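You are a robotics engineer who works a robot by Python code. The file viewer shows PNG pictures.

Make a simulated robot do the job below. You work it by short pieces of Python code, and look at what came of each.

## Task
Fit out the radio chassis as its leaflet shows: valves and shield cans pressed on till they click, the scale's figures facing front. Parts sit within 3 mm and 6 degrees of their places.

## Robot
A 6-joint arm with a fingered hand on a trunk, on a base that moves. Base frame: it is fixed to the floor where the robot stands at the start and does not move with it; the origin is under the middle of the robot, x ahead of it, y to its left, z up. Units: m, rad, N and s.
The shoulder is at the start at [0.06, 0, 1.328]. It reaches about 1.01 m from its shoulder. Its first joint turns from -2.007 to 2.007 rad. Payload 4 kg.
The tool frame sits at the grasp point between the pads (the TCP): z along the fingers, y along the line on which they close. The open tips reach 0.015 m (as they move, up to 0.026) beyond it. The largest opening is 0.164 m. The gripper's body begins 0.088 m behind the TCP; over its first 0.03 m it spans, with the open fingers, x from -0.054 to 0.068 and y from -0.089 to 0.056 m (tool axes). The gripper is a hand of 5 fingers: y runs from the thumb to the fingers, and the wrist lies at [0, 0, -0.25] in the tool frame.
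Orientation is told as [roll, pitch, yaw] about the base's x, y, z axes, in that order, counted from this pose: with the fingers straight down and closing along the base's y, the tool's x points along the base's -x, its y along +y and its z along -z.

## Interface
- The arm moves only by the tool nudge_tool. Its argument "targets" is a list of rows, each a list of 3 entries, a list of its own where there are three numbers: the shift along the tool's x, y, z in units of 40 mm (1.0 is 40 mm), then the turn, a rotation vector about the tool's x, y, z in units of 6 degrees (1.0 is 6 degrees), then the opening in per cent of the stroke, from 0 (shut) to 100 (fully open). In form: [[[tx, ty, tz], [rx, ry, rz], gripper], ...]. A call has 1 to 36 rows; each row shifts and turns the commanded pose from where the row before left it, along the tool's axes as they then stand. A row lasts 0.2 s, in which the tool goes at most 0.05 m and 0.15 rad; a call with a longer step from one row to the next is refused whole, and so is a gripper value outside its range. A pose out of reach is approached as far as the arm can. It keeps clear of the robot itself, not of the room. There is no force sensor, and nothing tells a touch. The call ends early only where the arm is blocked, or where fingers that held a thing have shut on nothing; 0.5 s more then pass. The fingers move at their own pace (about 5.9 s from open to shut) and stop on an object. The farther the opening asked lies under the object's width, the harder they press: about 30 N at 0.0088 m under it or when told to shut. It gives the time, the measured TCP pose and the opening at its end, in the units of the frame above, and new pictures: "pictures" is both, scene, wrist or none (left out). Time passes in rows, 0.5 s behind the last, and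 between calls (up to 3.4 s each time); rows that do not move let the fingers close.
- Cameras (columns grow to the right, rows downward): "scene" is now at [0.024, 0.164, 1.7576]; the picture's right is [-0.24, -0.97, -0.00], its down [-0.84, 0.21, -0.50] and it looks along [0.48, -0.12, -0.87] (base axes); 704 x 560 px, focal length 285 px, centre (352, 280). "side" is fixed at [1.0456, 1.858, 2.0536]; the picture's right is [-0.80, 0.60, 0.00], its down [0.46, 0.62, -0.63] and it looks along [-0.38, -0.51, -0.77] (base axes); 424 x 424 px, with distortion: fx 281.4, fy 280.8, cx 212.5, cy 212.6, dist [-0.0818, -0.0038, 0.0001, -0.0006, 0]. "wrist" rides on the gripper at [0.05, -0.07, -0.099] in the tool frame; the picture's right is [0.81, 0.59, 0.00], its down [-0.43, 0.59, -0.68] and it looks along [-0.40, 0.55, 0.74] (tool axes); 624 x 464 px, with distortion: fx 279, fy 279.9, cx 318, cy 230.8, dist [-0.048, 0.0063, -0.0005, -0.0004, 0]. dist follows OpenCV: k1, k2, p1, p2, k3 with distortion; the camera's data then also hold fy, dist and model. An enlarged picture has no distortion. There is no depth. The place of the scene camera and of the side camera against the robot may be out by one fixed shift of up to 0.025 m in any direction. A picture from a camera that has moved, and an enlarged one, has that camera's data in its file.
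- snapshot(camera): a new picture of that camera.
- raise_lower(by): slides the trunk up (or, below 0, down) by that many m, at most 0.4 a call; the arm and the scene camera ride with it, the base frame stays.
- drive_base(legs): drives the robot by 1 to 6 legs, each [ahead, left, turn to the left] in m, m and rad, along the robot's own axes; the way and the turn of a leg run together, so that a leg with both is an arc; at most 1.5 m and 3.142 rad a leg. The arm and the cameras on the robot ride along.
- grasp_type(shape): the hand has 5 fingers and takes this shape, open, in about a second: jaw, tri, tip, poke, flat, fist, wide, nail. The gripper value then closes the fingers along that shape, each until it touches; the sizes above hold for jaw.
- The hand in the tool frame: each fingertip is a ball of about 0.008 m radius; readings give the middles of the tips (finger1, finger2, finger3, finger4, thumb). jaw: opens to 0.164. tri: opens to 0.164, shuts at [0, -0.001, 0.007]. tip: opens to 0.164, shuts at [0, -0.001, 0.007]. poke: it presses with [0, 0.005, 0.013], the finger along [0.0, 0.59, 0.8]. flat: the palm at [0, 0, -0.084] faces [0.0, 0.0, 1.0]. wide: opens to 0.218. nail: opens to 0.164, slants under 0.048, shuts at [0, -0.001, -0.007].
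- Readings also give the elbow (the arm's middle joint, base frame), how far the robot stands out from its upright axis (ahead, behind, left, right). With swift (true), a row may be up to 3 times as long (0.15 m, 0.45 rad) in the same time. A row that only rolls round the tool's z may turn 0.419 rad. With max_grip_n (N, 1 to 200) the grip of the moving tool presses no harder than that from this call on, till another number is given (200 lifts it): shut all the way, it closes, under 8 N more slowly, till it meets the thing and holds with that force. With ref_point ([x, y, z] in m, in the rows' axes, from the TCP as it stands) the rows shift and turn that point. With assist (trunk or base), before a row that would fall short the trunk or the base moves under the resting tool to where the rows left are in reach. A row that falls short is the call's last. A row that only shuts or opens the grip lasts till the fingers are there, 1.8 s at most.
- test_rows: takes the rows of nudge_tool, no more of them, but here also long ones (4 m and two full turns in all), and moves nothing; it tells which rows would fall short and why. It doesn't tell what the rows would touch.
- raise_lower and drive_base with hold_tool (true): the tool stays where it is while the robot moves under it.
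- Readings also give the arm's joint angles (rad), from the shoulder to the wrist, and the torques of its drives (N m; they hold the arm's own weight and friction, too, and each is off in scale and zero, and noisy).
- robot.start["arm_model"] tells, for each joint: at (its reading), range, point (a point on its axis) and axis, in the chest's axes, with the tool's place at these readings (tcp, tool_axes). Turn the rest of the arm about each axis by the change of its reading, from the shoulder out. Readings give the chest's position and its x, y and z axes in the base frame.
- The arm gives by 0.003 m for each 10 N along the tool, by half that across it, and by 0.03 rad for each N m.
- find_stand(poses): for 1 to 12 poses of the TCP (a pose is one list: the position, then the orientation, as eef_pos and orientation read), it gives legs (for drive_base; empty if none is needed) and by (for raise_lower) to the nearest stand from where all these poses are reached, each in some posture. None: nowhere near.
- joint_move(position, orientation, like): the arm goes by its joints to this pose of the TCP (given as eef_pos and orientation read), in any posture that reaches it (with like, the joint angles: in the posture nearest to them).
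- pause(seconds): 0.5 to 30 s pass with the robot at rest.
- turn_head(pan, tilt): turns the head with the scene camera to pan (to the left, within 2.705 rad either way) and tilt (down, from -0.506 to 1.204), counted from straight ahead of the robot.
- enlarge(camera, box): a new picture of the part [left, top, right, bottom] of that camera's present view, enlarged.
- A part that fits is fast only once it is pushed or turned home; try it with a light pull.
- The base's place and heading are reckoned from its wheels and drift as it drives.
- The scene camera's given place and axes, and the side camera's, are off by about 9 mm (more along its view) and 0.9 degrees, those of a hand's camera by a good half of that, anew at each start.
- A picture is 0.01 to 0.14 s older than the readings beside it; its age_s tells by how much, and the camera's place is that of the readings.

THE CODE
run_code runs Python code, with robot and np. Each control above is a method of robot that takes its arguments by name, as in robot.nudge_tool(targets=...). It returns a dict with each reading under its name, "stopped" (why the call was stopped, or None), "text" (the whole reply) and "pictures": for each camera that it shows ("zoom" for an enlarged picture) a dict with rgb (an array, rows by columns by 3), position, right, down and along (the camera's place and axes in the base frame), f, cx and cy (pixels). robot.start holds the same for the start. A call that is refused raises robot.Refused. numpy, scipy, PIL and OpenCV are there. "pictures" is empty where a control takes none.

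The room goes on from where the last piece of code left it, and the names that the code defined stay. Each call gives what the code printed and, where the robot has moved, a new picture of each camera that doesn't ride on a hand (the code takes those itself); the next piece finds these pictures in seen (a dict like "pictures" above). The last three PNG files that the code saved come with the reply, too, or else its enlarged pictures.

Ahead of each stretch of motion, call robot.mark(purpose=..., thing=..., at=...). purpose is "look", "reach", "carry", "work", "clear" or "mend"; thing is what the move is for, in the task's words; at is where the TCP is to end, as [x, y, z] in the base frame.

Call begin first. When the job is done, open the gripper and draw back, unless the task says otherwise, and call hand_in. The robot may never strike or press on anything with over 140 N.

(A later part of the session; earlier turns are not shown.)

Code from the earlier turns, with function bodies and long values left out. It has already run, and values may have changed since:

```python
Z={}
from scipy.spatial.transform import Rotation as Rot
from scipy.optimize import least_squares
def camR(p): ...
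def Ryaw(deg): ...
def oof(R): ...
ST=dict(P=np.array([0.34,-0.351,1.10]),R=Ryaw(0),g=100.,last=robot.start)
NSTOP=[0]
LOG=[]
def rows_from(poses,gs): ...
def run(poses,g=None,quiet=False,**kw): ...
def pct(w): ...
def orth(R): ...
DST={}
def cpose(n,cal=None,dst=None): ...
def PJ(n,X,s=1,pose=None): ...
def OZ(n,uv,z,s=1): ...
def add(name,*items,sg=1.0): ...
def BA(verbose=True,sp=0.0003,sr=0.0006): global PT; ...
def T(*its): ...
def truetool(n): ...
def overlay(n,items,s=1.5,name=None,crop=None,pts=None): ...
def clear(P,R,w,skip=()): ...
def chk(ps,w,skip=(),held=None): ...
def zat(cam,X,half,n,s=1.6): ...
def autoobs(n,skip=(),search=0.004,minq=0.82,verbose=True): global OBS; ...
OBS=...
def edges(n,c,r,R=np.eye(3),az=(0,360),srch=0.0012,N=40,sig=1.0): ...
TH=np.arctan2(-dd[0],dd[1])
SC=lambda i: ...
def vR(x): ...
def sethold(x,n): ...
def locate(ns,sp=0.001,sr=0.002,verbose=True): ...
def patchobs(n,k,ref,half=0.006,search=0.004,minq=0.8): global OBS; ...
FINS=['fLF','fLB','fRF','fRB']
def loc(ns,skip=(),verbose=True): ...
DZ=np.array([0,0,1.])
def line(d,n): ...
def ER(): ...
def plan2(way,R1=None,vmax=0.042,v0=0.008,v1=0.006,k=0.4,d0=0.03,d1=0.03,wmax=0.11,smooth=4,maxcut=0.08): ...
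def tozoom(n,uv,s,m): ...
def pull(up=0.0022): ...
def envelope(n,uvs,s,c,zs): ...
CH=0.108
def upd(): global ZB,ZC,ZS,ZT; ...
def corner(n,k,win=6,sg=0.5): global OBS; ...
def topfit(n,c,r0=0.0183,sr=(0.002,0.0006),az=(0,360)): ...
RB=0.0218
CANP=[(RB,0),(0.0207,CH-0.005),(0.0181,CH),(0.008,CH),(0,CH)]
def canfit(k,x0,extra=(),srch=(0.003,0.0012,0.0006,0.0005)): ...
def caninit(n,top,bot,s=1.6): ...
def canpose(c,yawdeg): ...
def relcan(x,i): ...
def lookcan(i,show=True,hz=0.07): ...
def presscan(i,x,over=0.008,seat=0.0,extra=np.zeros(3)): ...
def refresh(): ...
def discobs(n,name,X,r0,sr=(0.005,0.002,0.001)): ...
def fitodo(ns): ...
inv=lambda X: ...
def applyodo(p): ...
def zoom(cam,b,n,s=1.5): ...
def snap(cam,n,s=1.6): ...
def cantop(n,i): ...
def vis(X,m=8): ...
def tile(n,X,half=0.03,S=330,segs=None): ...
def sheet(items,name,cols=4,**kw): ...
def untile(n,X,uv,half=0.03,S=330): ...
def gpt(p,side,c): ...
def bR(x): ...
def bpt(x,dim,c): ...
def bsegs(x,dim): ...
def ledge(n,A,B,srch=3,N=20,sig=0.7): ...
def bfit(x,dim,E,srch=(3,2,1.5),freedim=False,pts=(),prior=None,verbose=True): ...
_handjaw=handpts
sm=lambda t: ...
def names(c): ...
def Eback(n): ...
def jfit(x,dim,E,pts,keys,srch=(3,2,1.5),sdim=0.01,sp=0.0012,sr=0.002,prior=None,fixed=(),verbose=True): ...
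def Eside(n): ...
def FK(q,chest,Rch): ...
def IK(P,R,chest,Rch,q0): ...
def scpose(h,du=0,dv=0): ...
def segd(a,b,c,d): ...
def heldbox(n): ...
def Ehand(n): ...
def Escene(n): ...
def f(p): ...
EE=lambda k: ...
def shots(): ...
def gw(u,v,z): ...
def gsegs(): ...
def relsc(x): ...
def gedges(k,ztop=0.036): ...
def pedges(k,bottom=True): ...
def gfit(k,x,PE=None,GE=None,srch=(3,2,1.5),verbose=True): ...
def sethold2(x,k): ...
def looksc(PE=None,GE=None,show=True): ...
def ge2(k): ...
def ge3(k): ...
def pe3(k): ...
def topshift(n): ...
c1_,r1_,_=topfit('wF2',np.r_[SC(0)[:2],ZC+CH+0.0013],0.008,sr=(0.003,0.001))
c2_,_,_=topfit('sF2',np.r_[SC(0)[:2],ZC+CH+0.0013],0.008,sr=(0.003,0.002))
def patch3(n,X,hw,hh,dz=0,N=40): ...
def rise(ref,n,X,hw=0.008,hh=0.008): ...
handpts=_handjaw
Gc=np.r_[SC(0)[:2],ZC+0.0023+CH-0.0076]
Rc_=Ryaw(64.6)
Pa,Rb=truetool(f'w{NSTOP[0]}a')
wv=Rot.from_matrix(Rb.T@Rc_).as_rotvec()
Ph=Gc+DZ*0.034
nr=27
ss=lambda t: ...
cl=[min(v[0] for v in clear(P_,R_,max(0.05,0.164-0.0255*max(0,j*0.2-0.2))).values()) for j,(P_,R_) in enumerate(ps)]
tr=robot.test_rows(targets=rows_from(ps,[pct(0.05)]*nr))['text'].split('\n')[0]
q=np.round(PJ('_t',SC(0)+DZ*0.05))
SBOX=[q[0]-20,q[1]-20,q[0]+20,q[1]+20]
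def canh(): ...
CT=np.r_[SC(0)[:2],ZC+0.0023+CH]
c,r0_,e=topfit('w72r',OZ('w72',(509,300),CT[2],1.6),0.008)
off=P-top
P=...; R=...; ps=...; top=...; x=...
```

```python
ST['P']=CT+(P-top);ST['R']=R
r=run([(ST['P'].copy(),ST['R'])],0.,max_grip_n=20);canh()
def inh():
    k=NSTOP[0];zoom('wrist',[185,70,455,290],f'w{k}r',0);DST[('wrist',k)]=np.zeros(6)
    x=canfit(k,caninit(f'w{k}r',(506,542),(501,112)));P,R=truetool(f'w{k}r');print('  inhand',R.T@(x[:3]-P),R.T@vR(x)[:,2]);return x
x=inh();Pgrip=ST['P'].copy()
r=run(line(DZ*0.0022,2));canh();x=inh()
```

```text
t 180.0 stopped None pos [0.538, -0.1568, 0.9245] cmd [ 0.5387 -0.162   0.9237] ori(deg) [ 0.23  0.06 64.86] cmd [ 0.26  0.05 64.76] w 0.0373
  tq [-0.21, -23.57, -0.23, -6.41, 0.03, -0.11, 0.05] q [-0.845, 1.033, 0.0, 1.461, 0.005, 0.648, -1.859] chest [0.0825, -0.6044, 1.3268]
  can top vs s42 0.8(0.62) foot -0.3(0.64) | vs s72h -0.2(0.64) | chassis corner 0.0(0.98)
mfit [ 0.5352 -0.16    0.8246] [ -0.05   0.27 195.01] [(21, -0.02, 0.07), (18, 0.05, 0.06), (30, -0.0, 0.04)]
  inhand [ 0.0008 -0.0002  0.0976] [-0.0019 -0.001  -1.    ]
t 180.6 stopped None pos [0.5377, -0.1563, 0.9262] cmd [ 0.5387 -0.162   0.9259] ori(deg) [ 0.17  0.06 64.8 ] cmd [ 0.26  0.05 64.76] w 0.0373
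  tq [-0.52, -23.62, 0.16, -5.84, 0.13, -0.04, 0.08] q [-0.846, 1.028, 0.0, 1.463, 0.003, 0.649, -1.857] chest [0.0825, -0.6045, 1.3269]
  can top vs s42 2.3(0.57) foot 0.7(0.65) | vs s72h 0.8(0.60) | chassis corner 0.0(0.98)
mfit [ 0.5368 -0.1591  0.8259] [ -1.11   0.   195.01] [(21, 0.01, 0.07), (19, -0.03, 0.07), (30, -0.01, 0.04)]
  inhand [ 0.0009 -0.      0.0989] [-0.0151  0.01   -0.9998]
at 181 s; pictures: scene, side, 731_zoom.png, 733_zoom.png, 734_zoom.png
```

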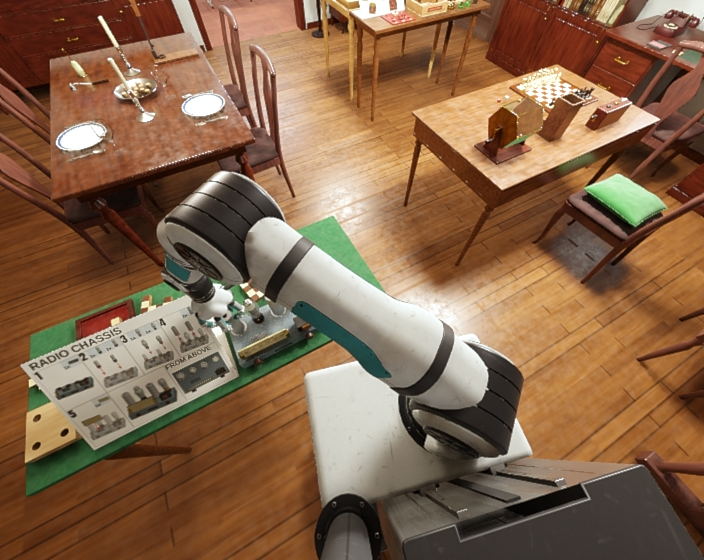

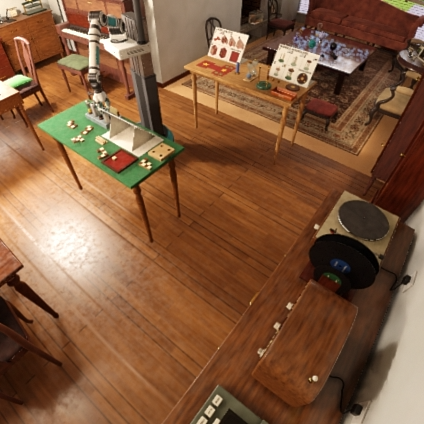

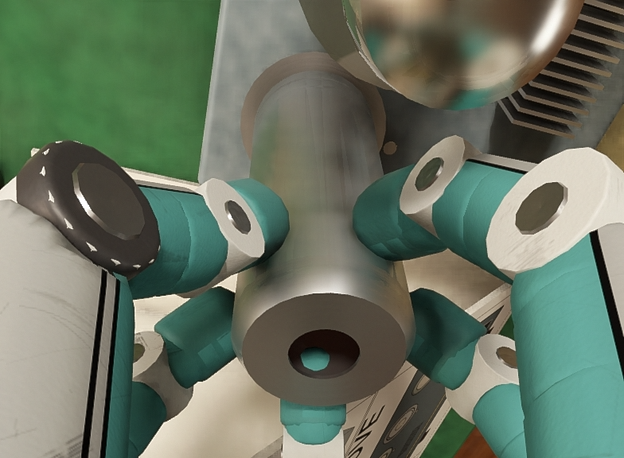

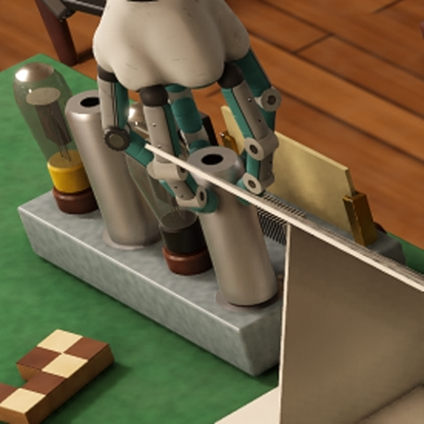

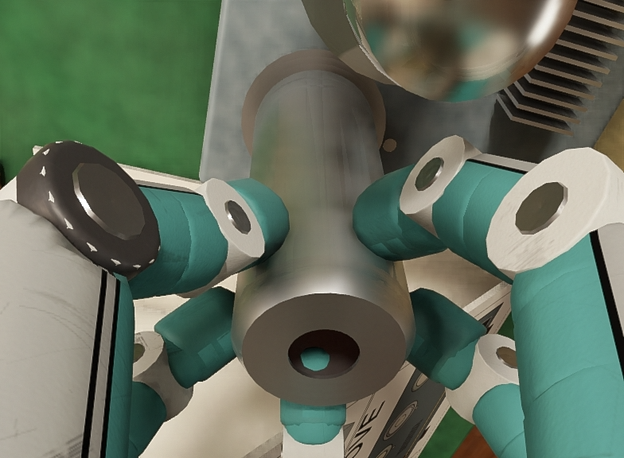

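```python
ps=line(DZ*0.024,4);chk(ps,0.0373,skip=['red','canL'])
r=run(ps);k=NSTOP[0]
def lookL(x0=None):
    k=NSTOP[0];ns=[f'w{k}a',f'w{k}d']
    for n_,b in zip(ns,[[170,10,440,210],[324,0,560,175]]): zoom('wrist',b,n_,0)
    zoom('wrist',[185,70,455,290],f'w{k}r',0);DST[('wrist',k)]=np.zeros(6)
    for sr_ in(0.005,0.0015):
        for n_ in ns:
            autoobs(n_,['h0','h1','h2','h3'],search=sr_,verbose=False)
            for q in FINS: patchobs(n_,q,'w63a',search=sr_)
        locate(ns,sp=0.002,verbose=sr_<0.002)
    x=canfit(k,caninit(f'w{k}r',(518,566),(502,114)));relcan(x,0)
    P,R=truetool(ns[0]);print('  tool',P,'err mm',((P-ST['P'])*1000).round(2),'deg',np.degrees(Rot.from_matrix(R@ST['R'].T).as_rotvec()).round(2),'inhand',R.T@(x[:3]-P),R.T@vR(x)[:,2])
    zat('scene',SC(0)+DZ*0.05,28,f'c{k}',0);loc([f'c{k}'],skip=['h0','h1','h2','h3'],verbose=False);zoom('side',SBOX,f's{k}',0)
    for n_,s_ in[(f'w{k}r',1.6),(f'c{k}',1.5),(f's{k}',2.4)]: overlay(n_,[(x[:3],CANP,vR(x))],s_,pts=[PT[q] for q in FINS+['d0','d1','d2','d3']])
    return x
x=lookL()
```

```text
rows 4 {'leaf': (12.0, 'f3.1', [0.539, -0.162, 0.928]), 'black': (8.3, 'f1.1', [0.539, -0.162, 0.928])}
every row is in reach
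t 181.8 stopped None pos [0.5389, -0.1566, 0.9514] cmd [ 0.5387 -0.162   0.9499] ori(deg) [ 0.29  0.   64.8 ] cmd [ 0.26  0.05 64.76] w 0.0377
  tq [0.05, -23.26, -0.08, -6.39, 0.04, -0.03, 0.03] q [-0.843, 0.976, 0.0, 1.489, 0.007, 0.677, -1.862] chest [0.0824, -0.6044, 1.3269]
('wrist', 76) 3 [ 0.0041 -0.0007  0.0003  0.0014 -0.0009  0.0025] res 2.32 8.61
mfit [ 0.5335 -0.1626  0.8506] [ -1.43  -1.3  195.01] [(29, -0.0, 0.03), (29, -0.01, 0.02), (23, 0.0, 0.03)]
can bottom uvz mm [-4.98  0.72 28.19] top [ -6.64   3.96 136.12]
  tool [ 0.5343 -0.162   0.9483] err mm [-4.4   0.08 -1.56] deg [-0.09 -0.05 -0.24] inhand [0.0008 0.0002 0.0977] [-0.0108  0.0342 -0.9994]
('scene', 76) 2 [-0.0001  0.      0.0002  0.0002 -0.0003 -0.0011] res 0.39 0.49
at 182 s; pictures: scene, side, w76r_o.png, c76_o.png, s76_o.png
```

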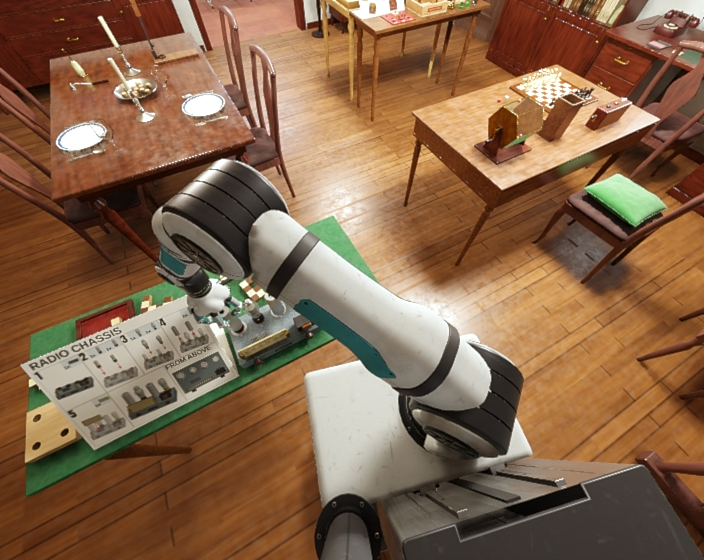

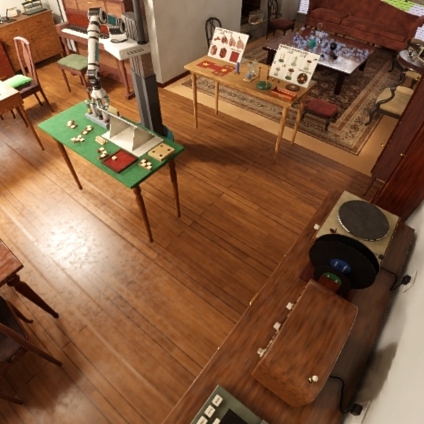

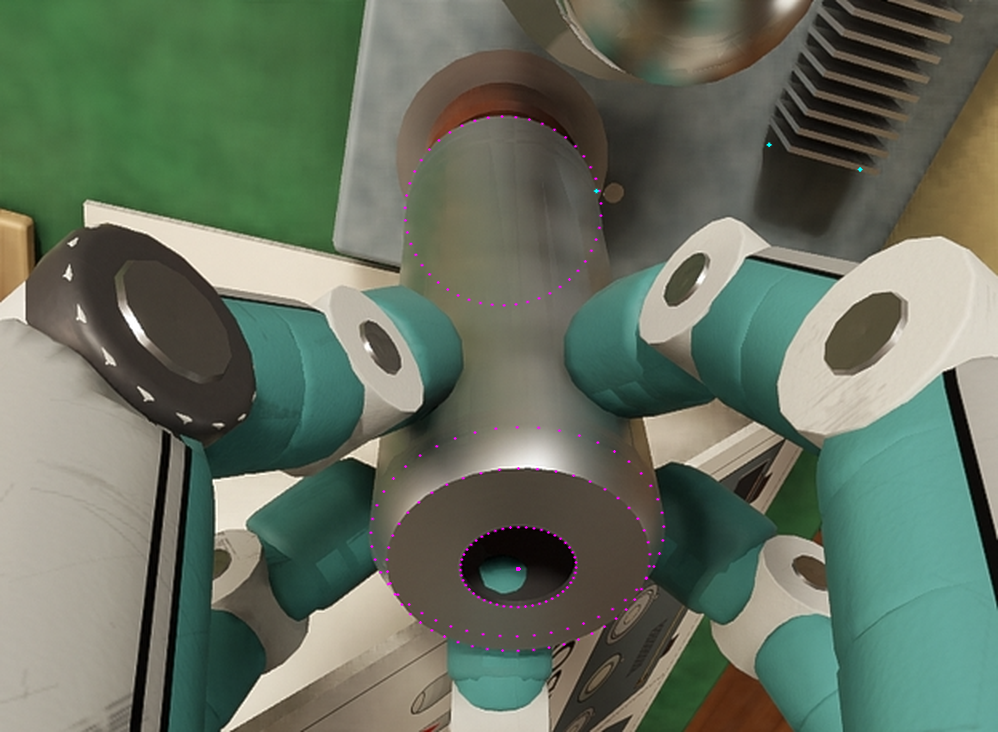

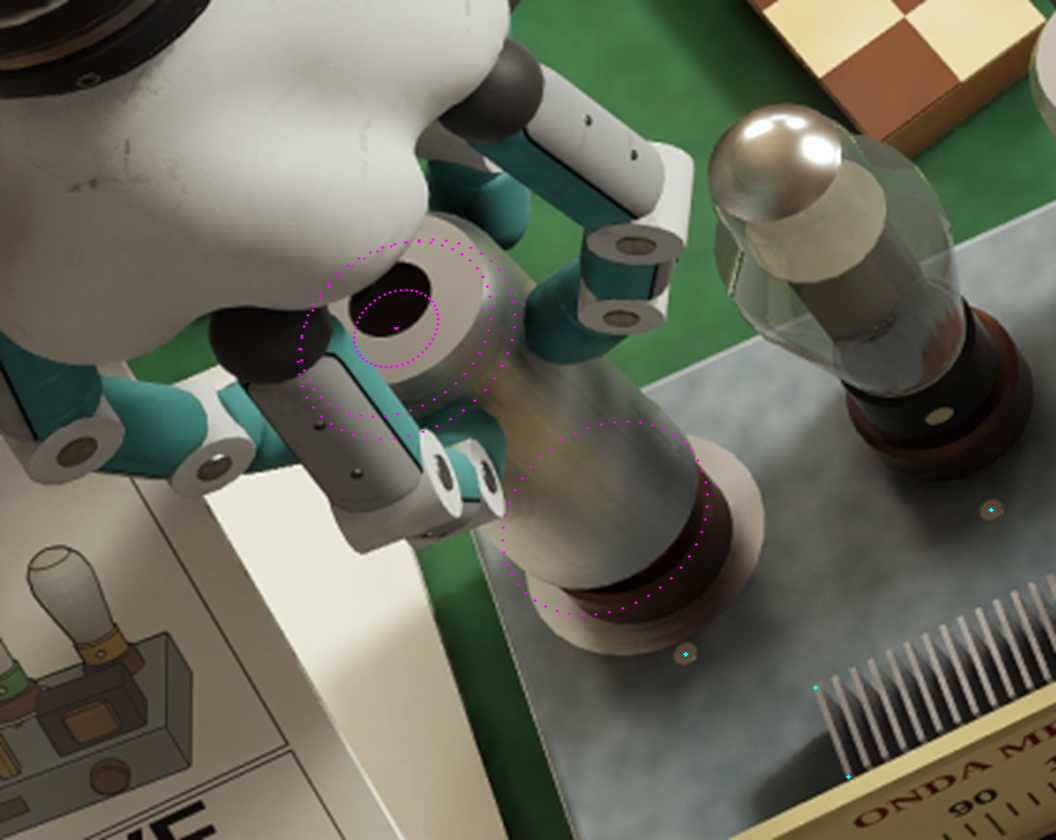

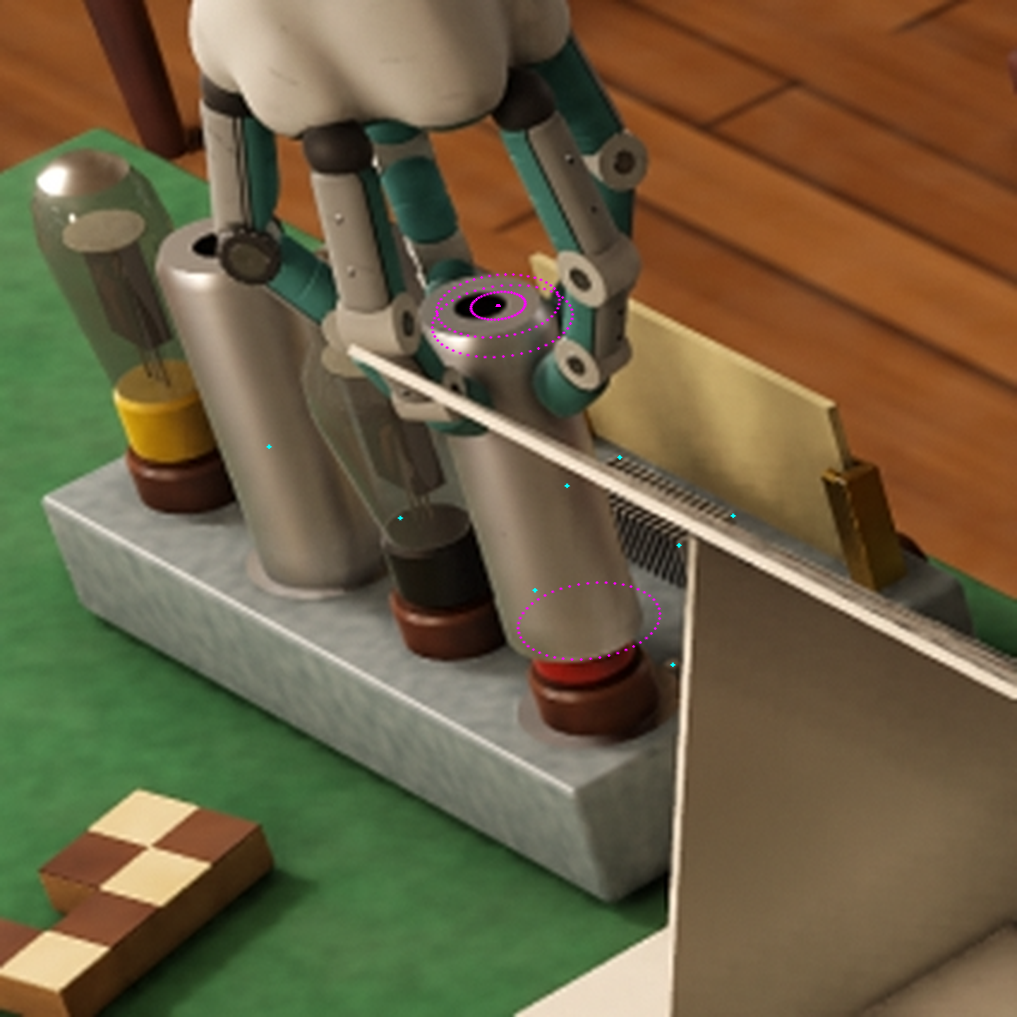

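```python
OBS[:]=[o for o in OBS if o[0] not in('w76a','w76d','w76r')]
for nm,uv in[('d0',(614,192)),('fLB',(787,151)),('fLF',(878,174))]: add(nm,('w76r',uv,1.6),sg=0.5)
locate(['w76r'],sp=0.002)
def finishL(k,show=True):
    x=canfit(k,caninit(f'w{k}r',(518,566),(502,114)));relcan(x,0)
    P,R=truetool(f'w{k}r');print('  tool',P,'err mm',((P-ST['P'])*1000).round(2),'deg',np.degrees(Rot.from_matrix(R@ST['R'].T).as_rotvec()).round(2),'inhand',R.T@(x[:3]-P),R.T@vR(x)[:,2])
    if show:
        for n_,s_ in[(f'w{k}r',1.6),(f'c{k}',1.5),(f's{k}',2.4)]: overlay(n_,[(x[:3],CANP,vR(x))],s_,pts=[PT[q] for q in FINS+['d0','d1','d2','d3']])
    return x
x=finishL(76)
```

```text
('wrist', 76) 3 [-0.0005 -0.0013 -0.0013 -0.0004  0.0001 -0.0012] res 1.02 2.36
mfit [ 0.5383 -0.1613  0.8515] [ -1.21  -1.44 195.01] [(28, -0.01, 0.02), (29, -0.01, 0.02), (25, -0.0, 0.03)]
can bottom uvz mm [ 0.    0.81 29.05] top [ -2.03   3.73 136.99]
  tool [ 0.5388 -0.161   0.9492] err mm [ 0.13  1.06 -0.66] deg [ 0.05 -0.09 -0.05] inhand [0.0005 0.     0.0978] [-0.0089  0.0354 -0.9993]
at 182 s; pictures: w76r_o.png, c76_o.png, s76_o.png
```

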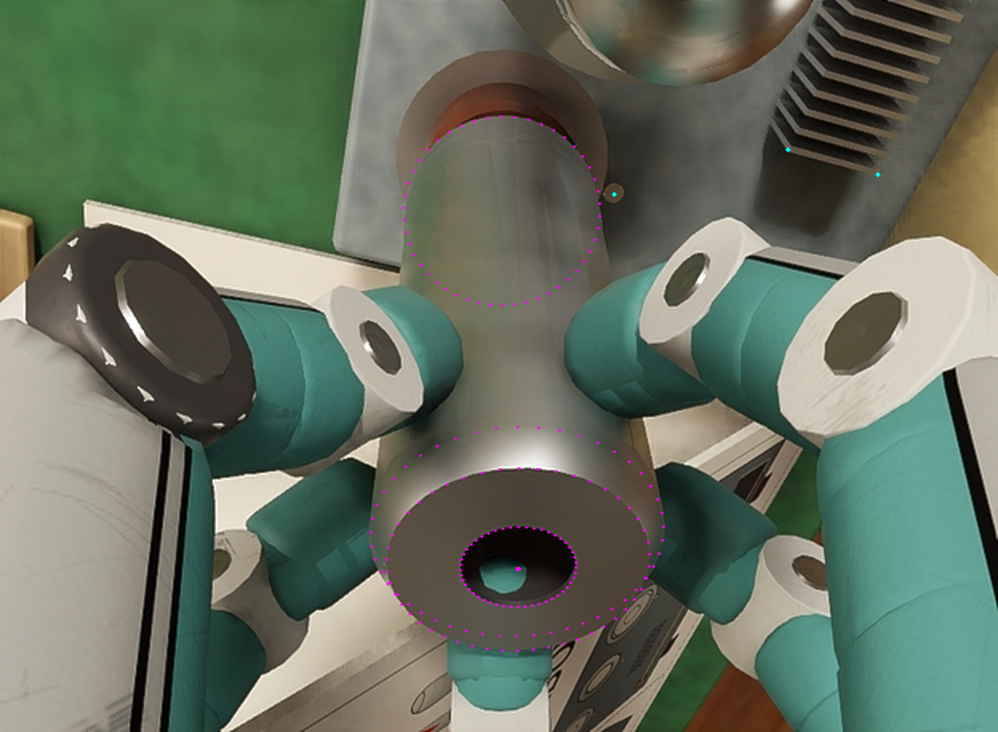

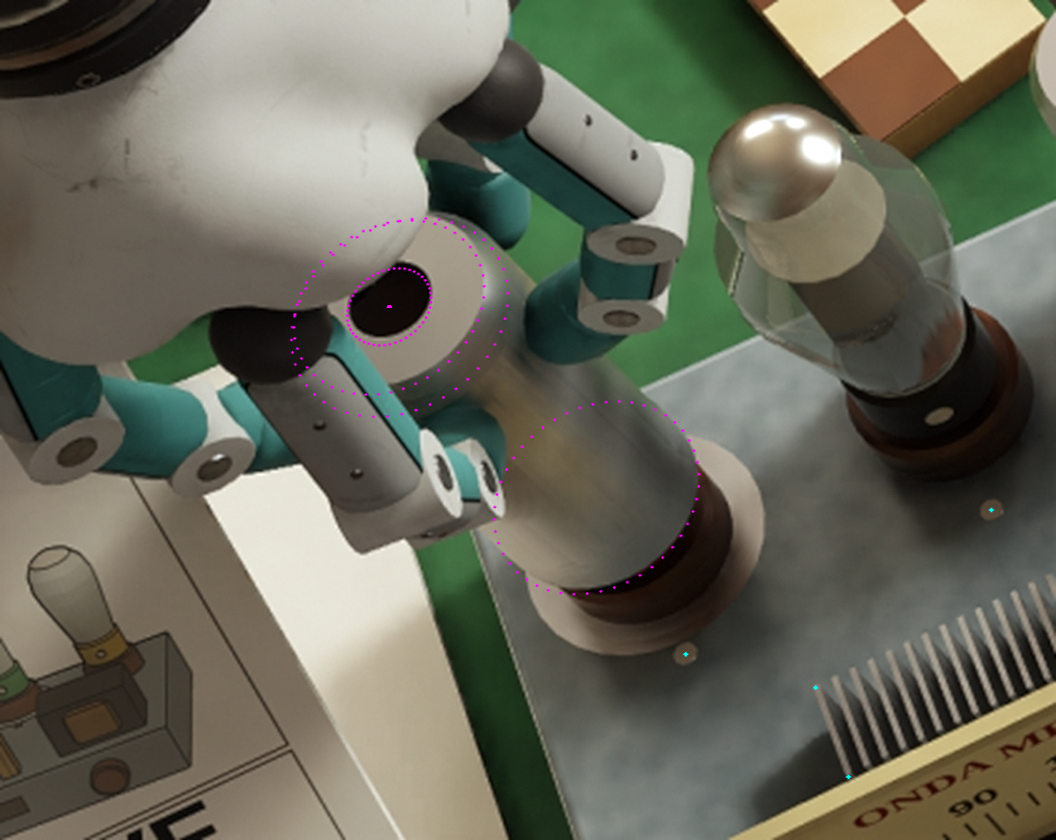

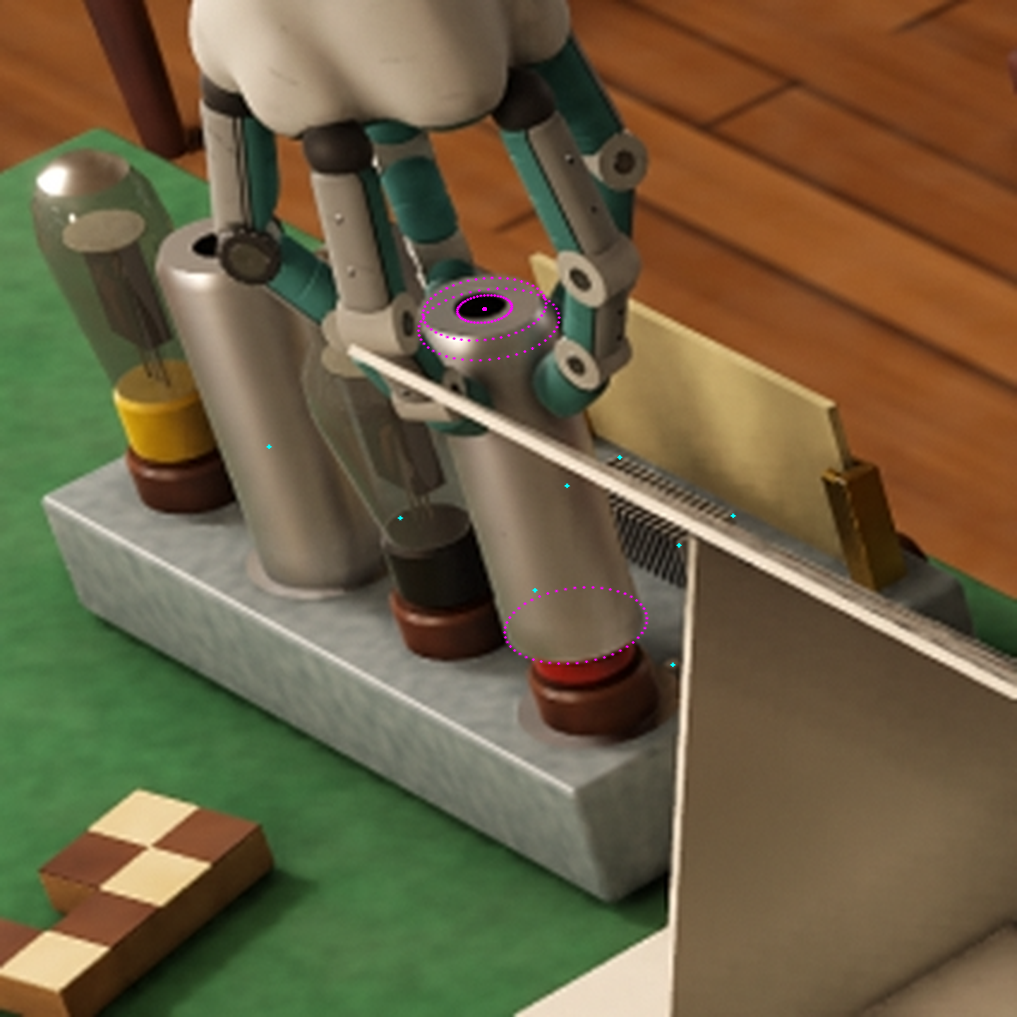

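```python
def refineL(k,x,bottom=True):
    d=np.zeros(3);Rv=vR(x)
    def azto(n):
        o,_=cpose(n);v=Rv.T@(o-x[:3]);return np.degrees(np.arctan2(v[1],v[0]))
    C=[(f'c{k}',0.008,CH,(azto(f'c{k}')-90,azto(f'c{k}')+120)),(f's{k}',0.008,CH,(0,350))]
    if bottom: C+=[(f'c{k}',RB,0,(azto(f'c{k}')-60,azto(f'c{k}')+60)),(f's{k}',RB,0,(azto(f's{k}')-40,azto(f's{k}')+40))]
    for sr_ in(0.0022,0.0015,0.0012):
        ob=[(n_,r_,z_,edges(n_,x[:3]+d+Rv[:,2]*z_,r_,Rv,az,sr_,N=24,sig=0.7)) for n_,r_,z_,az in C]
        a=np.linspace(0,2*np.pi,721)
        def f(d):
            out=[]
            for n_,r_,z_,E in ob:
                c_=x[:3]+d+Rv[:,2]*z_;Q=PJ(n_,c_+np.stack([r_*np.cos(a),r_*np.sin(a),0*a],1)@Rv.T);i=np.linalg.norm(E[:,None]-Q[None,:-1],axis=2).argmin(1);t=Q[i+1]-Q[i];t/=np.linalg.norm(t,axis=1)[:,None]
                out.append((E-Q[i])[:,0]*t[:,1]-(E-Q[i])[:,1]*t[:,0])
            return np.concatenate(out+[d/0.002])
        s=least_squares(f,d,x_scale=0.001,loss='soft_l1',f_scale=0.5,diff_step=None);d=s.x
    print('  refine mm',(d*1000).round(2),np.abs(s.fun).mean().round(2))
    x=x.copy();x[:3]+=d;DST[('wrist',k)][:3]+=orth(camR(Z[f'w{k}r'])).T@d;relcan(x,0);return x
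x76=refineL(76,x)
sethold(x76,'w76r');S0=np.r_[SC(0)[:2],ZC]
print(canpose(S0,64.6),np.degrees(oof(canpose(S0,64.6)[1])),[clear(*canpose(S0,y),w_,['red','canL']) for y in(62,64.6) for w_ in(0.0375,0.048)])
print('seated top earlier',((T(('wF2',PJ('wF2',c1_),1),('sF2',PJ('sF2',c2_),1))[0]-S0)*1000))
```

```text
refine mm [ 0.97 -0.32  0.73] 0.57
can bottom uvz mm [ 0.86  0.25 29.78] top [ -1.18   3.17 137.72]
(array([ 0.5415, -0.1638,  0.9201]), array([[-0.4291, -0.9028, -0.0281],
       [-0.9032,  0.4285,  0.0232],
       [-0.0089,  0.0354, -0.9993]])) [ 2.0269 -0.508  64.591 ] [{'leaf': (9.2, 'f3.1'), 'black': (4.2, 'f1.1')}, {'leaf': (5.7, 'f3.1'), 'black': (3.0, 'f1.1')}, {'leaf': (10.1, 'f3.1'), 'black': (2.1, 'f1.1')}, {'leaf': (6.9, 'f3.1'), 'black': (0.7, 'f1.1')}]
seated top earlier [  0.1404   0.549  110.7436]
at 182 s; pictures: none, as the robot has not moved
```

```python
Pa,Ra=ST['P'].copy(),ST['R'].copy();Pb,Rb=canpose(S0+DZ*0.022,61)
ps=[((Pa+Pb)/2,Ra@Rot.from_rotvec(Rot.from_matrix(Ra.T@Rb).as_rotvec()/2).as_matrix())]+[canpose(S0+DZ*h,61) for h in(0.022,0.018,0.0135,0.009,0.005,0.002,0.0008)]
chk(ps,0.0375,skip=['red','canL'])
r=run(ps);print(r['fingertips'])
def lookL(show=True):
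    k=NSTOP[0];n_=f'w{k}r';zoom('wrist',[185,70,455,290],n_,0);DST[('wrist',k)]=np.zeros(6)
    for sr_ in(0.005,0.0015):
        autoobs(n_,['h0','h1','h2','h3'],search=sr_,verbose=False);locate([n_],sp=0.002,sr=0.0005,verbose=False)
    zat('scene',SC(0)+DZ*0.05,28,f'c{k}',0);loc([f'c{k}'],skip=['h0','h1','h2','h3'],verbose=False);zoom('side',SBOX,f's{k}',0)
    x=finishL(k,False);x=refineL(k,x);P,R=truetool(n_);print('  tool err mm',((P-ST['P'])*1000).round(2));canh()
    if show: sheet([(n_,np.r_[SC(0)[:2],z_]) for z_ in(ZC+CH,ZC+0.003) for n_ in['s42','s72h',f's{k}h']],'cmp.png',cols=3,half=0.03,S=480)
    return x
x=lookL()
```

```text
rows 8 {'leaf': (9.2, 'f3.1', [0.541, -0.164, 0.921]), 'black': (5.3, 'f1.1', [0.541, -0.164, 0.921])}
every row is in reach
t 183.5 stopped None pos [0.5395, -0.1597, 0.9234] cmd [ 0.5414 -0.164   0.9209] ori(deg) [ 1.72 -0.29 61.02] cmd [ 2.03 -0.51 60.99] w 0.0377
  tq [0.39, -21.35, -0.01, -6.25, 0.06, -0.13, 0.02] q [-0.829, 1.035, 0.0, 1.463, 0.052, 0.644, -1.85] chest [0.0825, -0.6044, 1.3269]
[[0.0246, -0.0069, 0.0053], [0.0157, 0.0218, 0.0058], [-0.0158, 0.0223, 0.0056], [-0.0228, -0.0071, 0.0049], [0.0001, -0.0243, 0.0056]]
('scene', 77) 2 [-0.0001  0.0001  0.0002  0.0001  0.     -0.0006] res 0.24 0.43
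mfit [ 0.5365 -0.1613  0.8237] [ -0.62  -0.18 195.01] [(29, 0.0, 0.01), (29, -0.01, 0.02), (24, -0.01, 0.05)]
can bottom uvz mm [-1.7   1.24  1.25] top [ -1.72   2.46 109.25]
  tool [ 0.5392 -0.1623  0.9214] err mm [-2.12  1.71  0.48] deg [-0.41 -0.13  0.06] inhand [ 0.0008 -0.      0.0978] [-0.0116  0.0378 -0.9992]
  refine mm [ 1.83 -1.2   0.8 ] 0.54
can bottom uvz mm [-0.24 -0.39  2.05] top [ -0.27   0.82 110.04]
  tool err mm [-0.29  0.51  1.28]
  can top vs s42 1.1(0.92) foot 0.9(0.78) | vs s72h 0.1(0.93) | chassis corner 0.0(0.98)
at 184 s; pictures: scene, side, cmp.png
```

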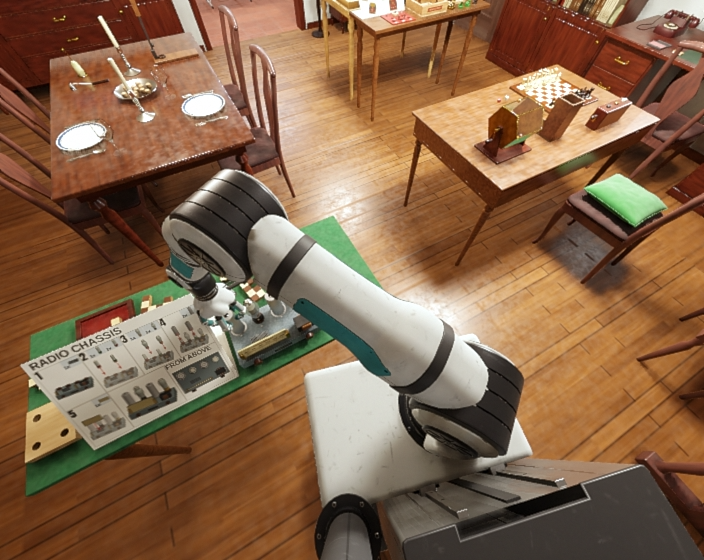

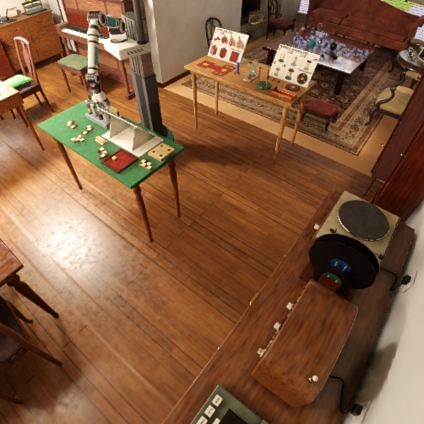

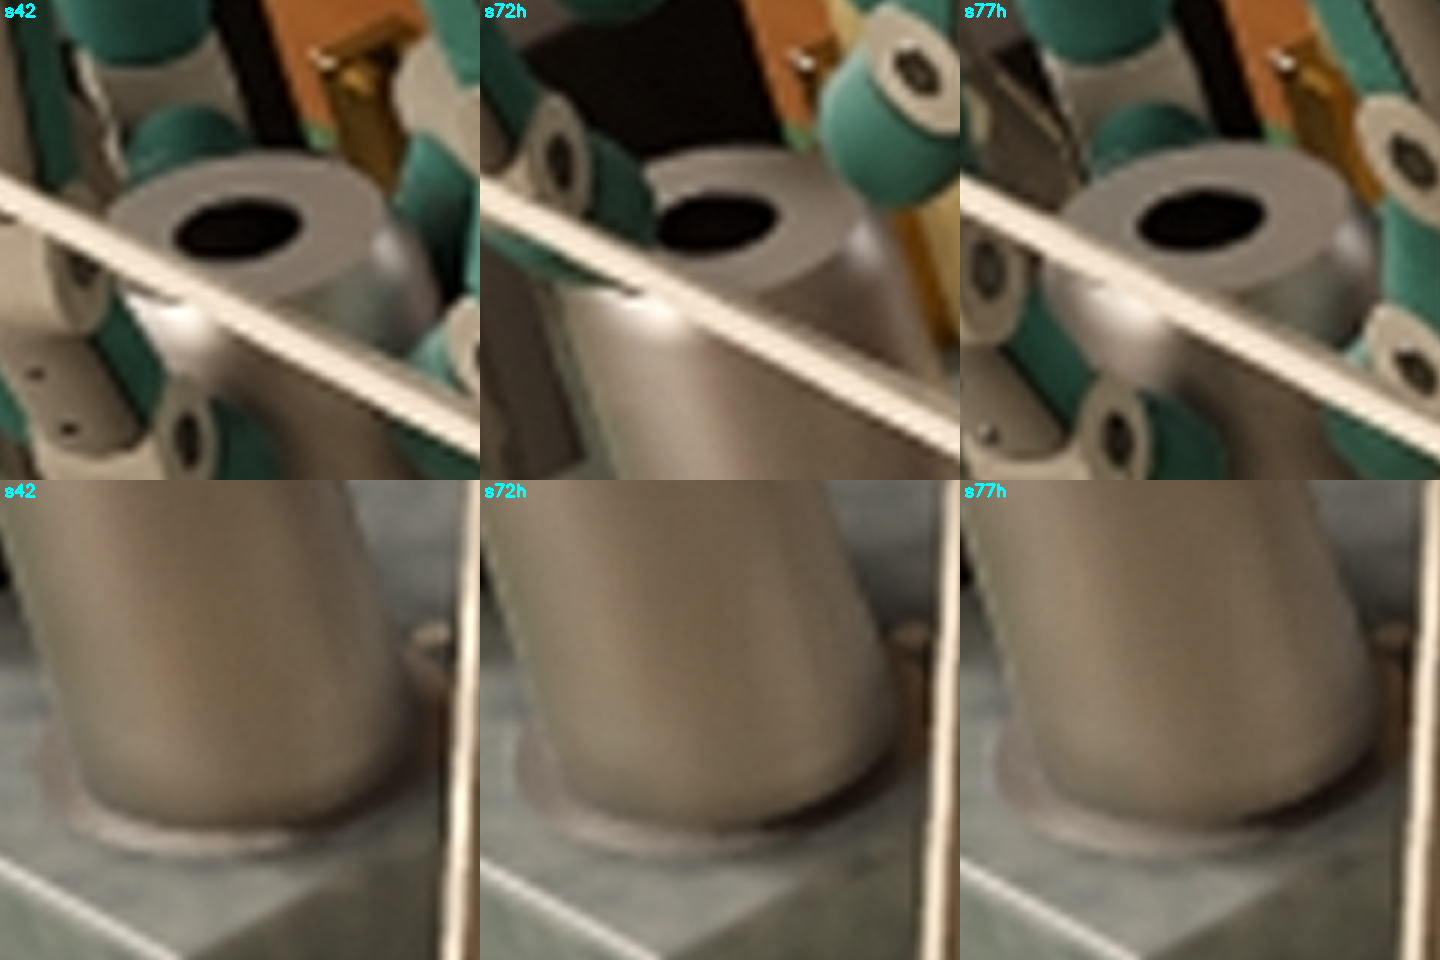

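```python
Pa,Ra=ST['P']+[0.0005,-0.0003,0],ST['R'].copy();e=ER();print(e)
ST['seat']=Pa+DZ*0.0003
robot.mark(purpose='mend',thing='left shield can',at=ST['seat'].tolist())
r=run([(Pa-DZ*d-e*0.12*d,Ra) for d in(0.003,0.006,0.008)]);print(r['fingertips'])
x=lookL()
```

```text
[ 0.9465 -0.3226  0.    ]
t 184.3 stopped None pos [0.5396, -0.1593, 0.9217] cmd [ 0.5409 -0.164   0.9129] ori(deg) [ 1.72 -0.52 60.96] cmd [ 2.03 -0.51 60.99] w 0.0377
  tq [-0.94, -14.87, -0.17, -3.01, 0.12, -0.87, 0.07] q [-0.827, 1.044, 0.0, 1.454, 0.054, 0.642, -1.852] chest [0.0809, -0.6055, 1.3282]
[[0.0246, -0.0069, 0.0053], [0.0157, 0.0218, 0.0058], [-0.0156, 0.0224, 0.005], [-0.0228, -0.0071, 0.0049], [0.0001, -0.0243, 0.0056]]
('scene', 78) 1 [-0.      0.     -0.     -0.     -0.0002  0.    ] res 0.0 0.0
mfit [ 0.5358 -0.1599  0.8224] [ -0.03  -0.32 195.01] [(29, 0.0, 0.03), (30, -0.01, 0.02), (20, -0.0, 0.04)]
can bottom uvz mm [-2.05  2.74 -0.06] top [ -2.62   2.95 107.94]
  tool [ 0.5384 -0.162   0.9196] err mm [-2.59  1.99  6.7 ] deg [-0.14 -0.23  0.01] inhand [0.0002 0.0003 0.0973] [-0.0064  0.0359 -0.9993]
  refine mm [-0.84 -0.18 -0.19] 0.9
can bottom uvz mm [-2.91  2.78 -0.25] top [ -3.48   3.   107.75]
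  tool err mm [-3.43  1.81  6.5 ]
  can top vs s42 0.0(1.00) foot -0.1(0.99) | vs s72h -0.9(0.97) | chassis corner 0.0(0.98)
at 184 s; pictures: scene, side, cmp.png
```

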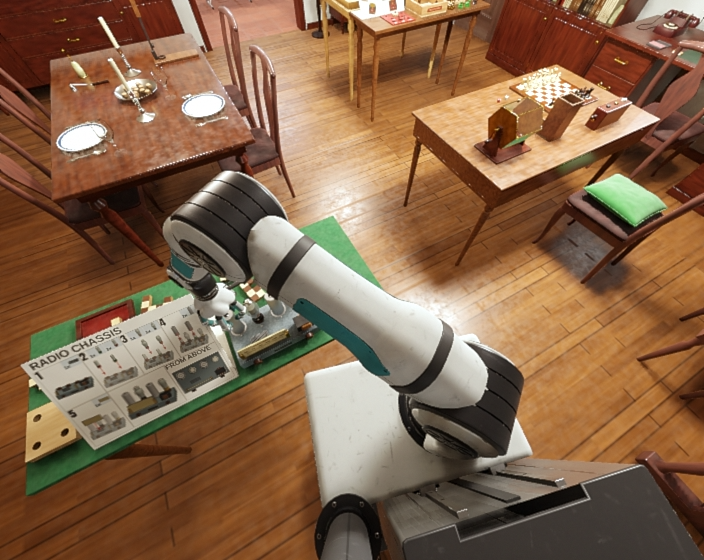

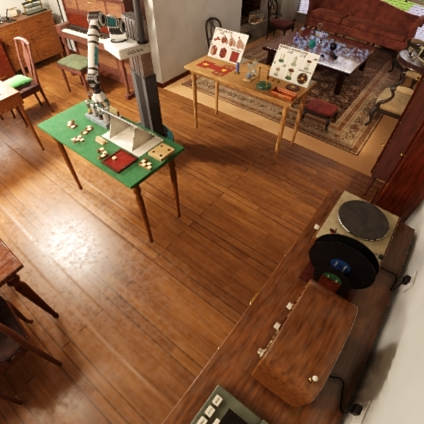

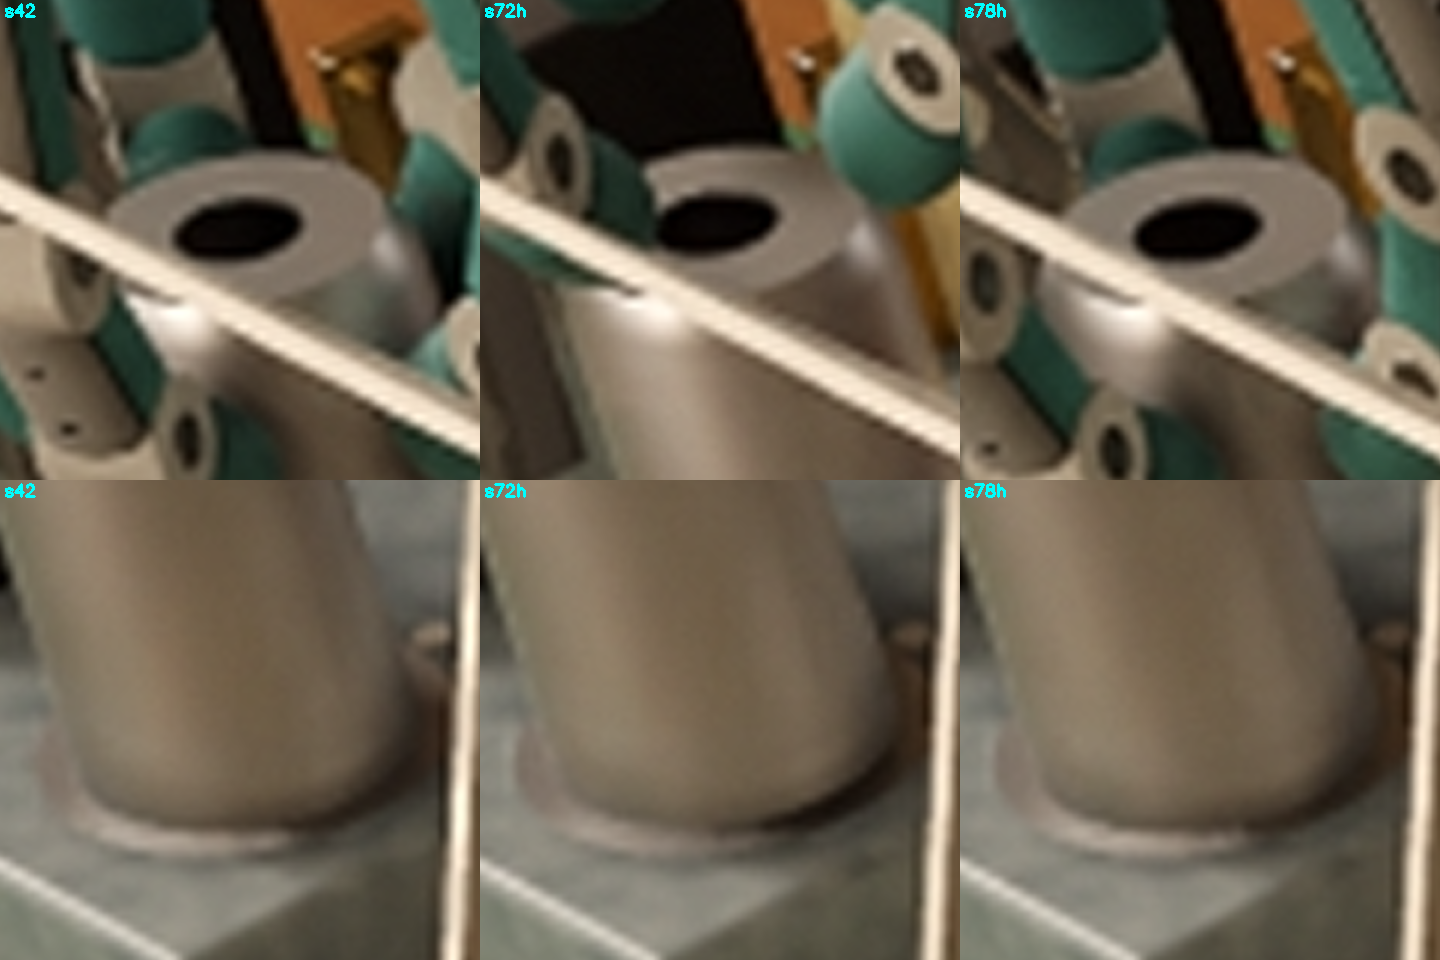

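```python
Pn=np.r_[Pa[:2],0.9207]
r=run(line(Pn+DZ*0.0013-ST['P'],3));print(r['fingertips']);canh();k=NSTOP[0]
sheet([(n_,np.r_[SC(0)[:2],z_]) for z_ in(ZC+CH,ZC+0.003) for n_ in['s78h','s72h',f's{k}h']],'cmp.png',cols=3,half=0.03,S=480)
zoom('wrist',[185,70,455,290],f'w{k}r',0);DST[('wrist',k)]=np.zeros(6);x=finishL(k,False)
```

```text
t 185.1 stopped None pos [0.54, -0.1602, 0.9233] cmd [ 0.5419 -0.1643  0.922 ] ori(deg) [ 1.83 -0.29 61.08] cmd [ 2.03 -0.51 60.99] w 0.0372
  tq [0.18, -23.92, -0.54, -5.82, 0.01, 0.43, 0.02] q [-0.826, 1.037, 0.0, 1.461, 0.054, 0.642, -1.854] chest [0.082, -0.6039, 1.3275]
[[0.0246, -0.0069, 0.0053], [0.0157, 0.0218, 0.0058], [-0.0166, 0.0226, 0.0059], [-0.0231, -0.0072, 0.0061], [0.0001, -0.0243, 0.0056]]
  can top vs s42 0.0(1.00) foot -0.1(0.99) | vs s72h -0.9(0.97) | chassis corner 0.0(0.98)
mfit [ 0.5354 -0.1592  0.823 ] [ -0.17   0.06 195.01] [(29, 0.01, 0.02), (29, -0.0, 0.01), (22, -0.02, 0.05)]
can bottom uvz mm [-2.26  3.53  0.55] top [ -2.06   3.81 108.55]
  tool [ 0.5386 -0.1611  0.9208] err mm [-3.28  3.26 -1.18] deg [-0.21 -0.08  0.04] inhand [0.0005 0.0005 0.0979] [-0.0094  0.0328 -0.9994]
at 185 s; pictures: scene, side, cmp.png
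```

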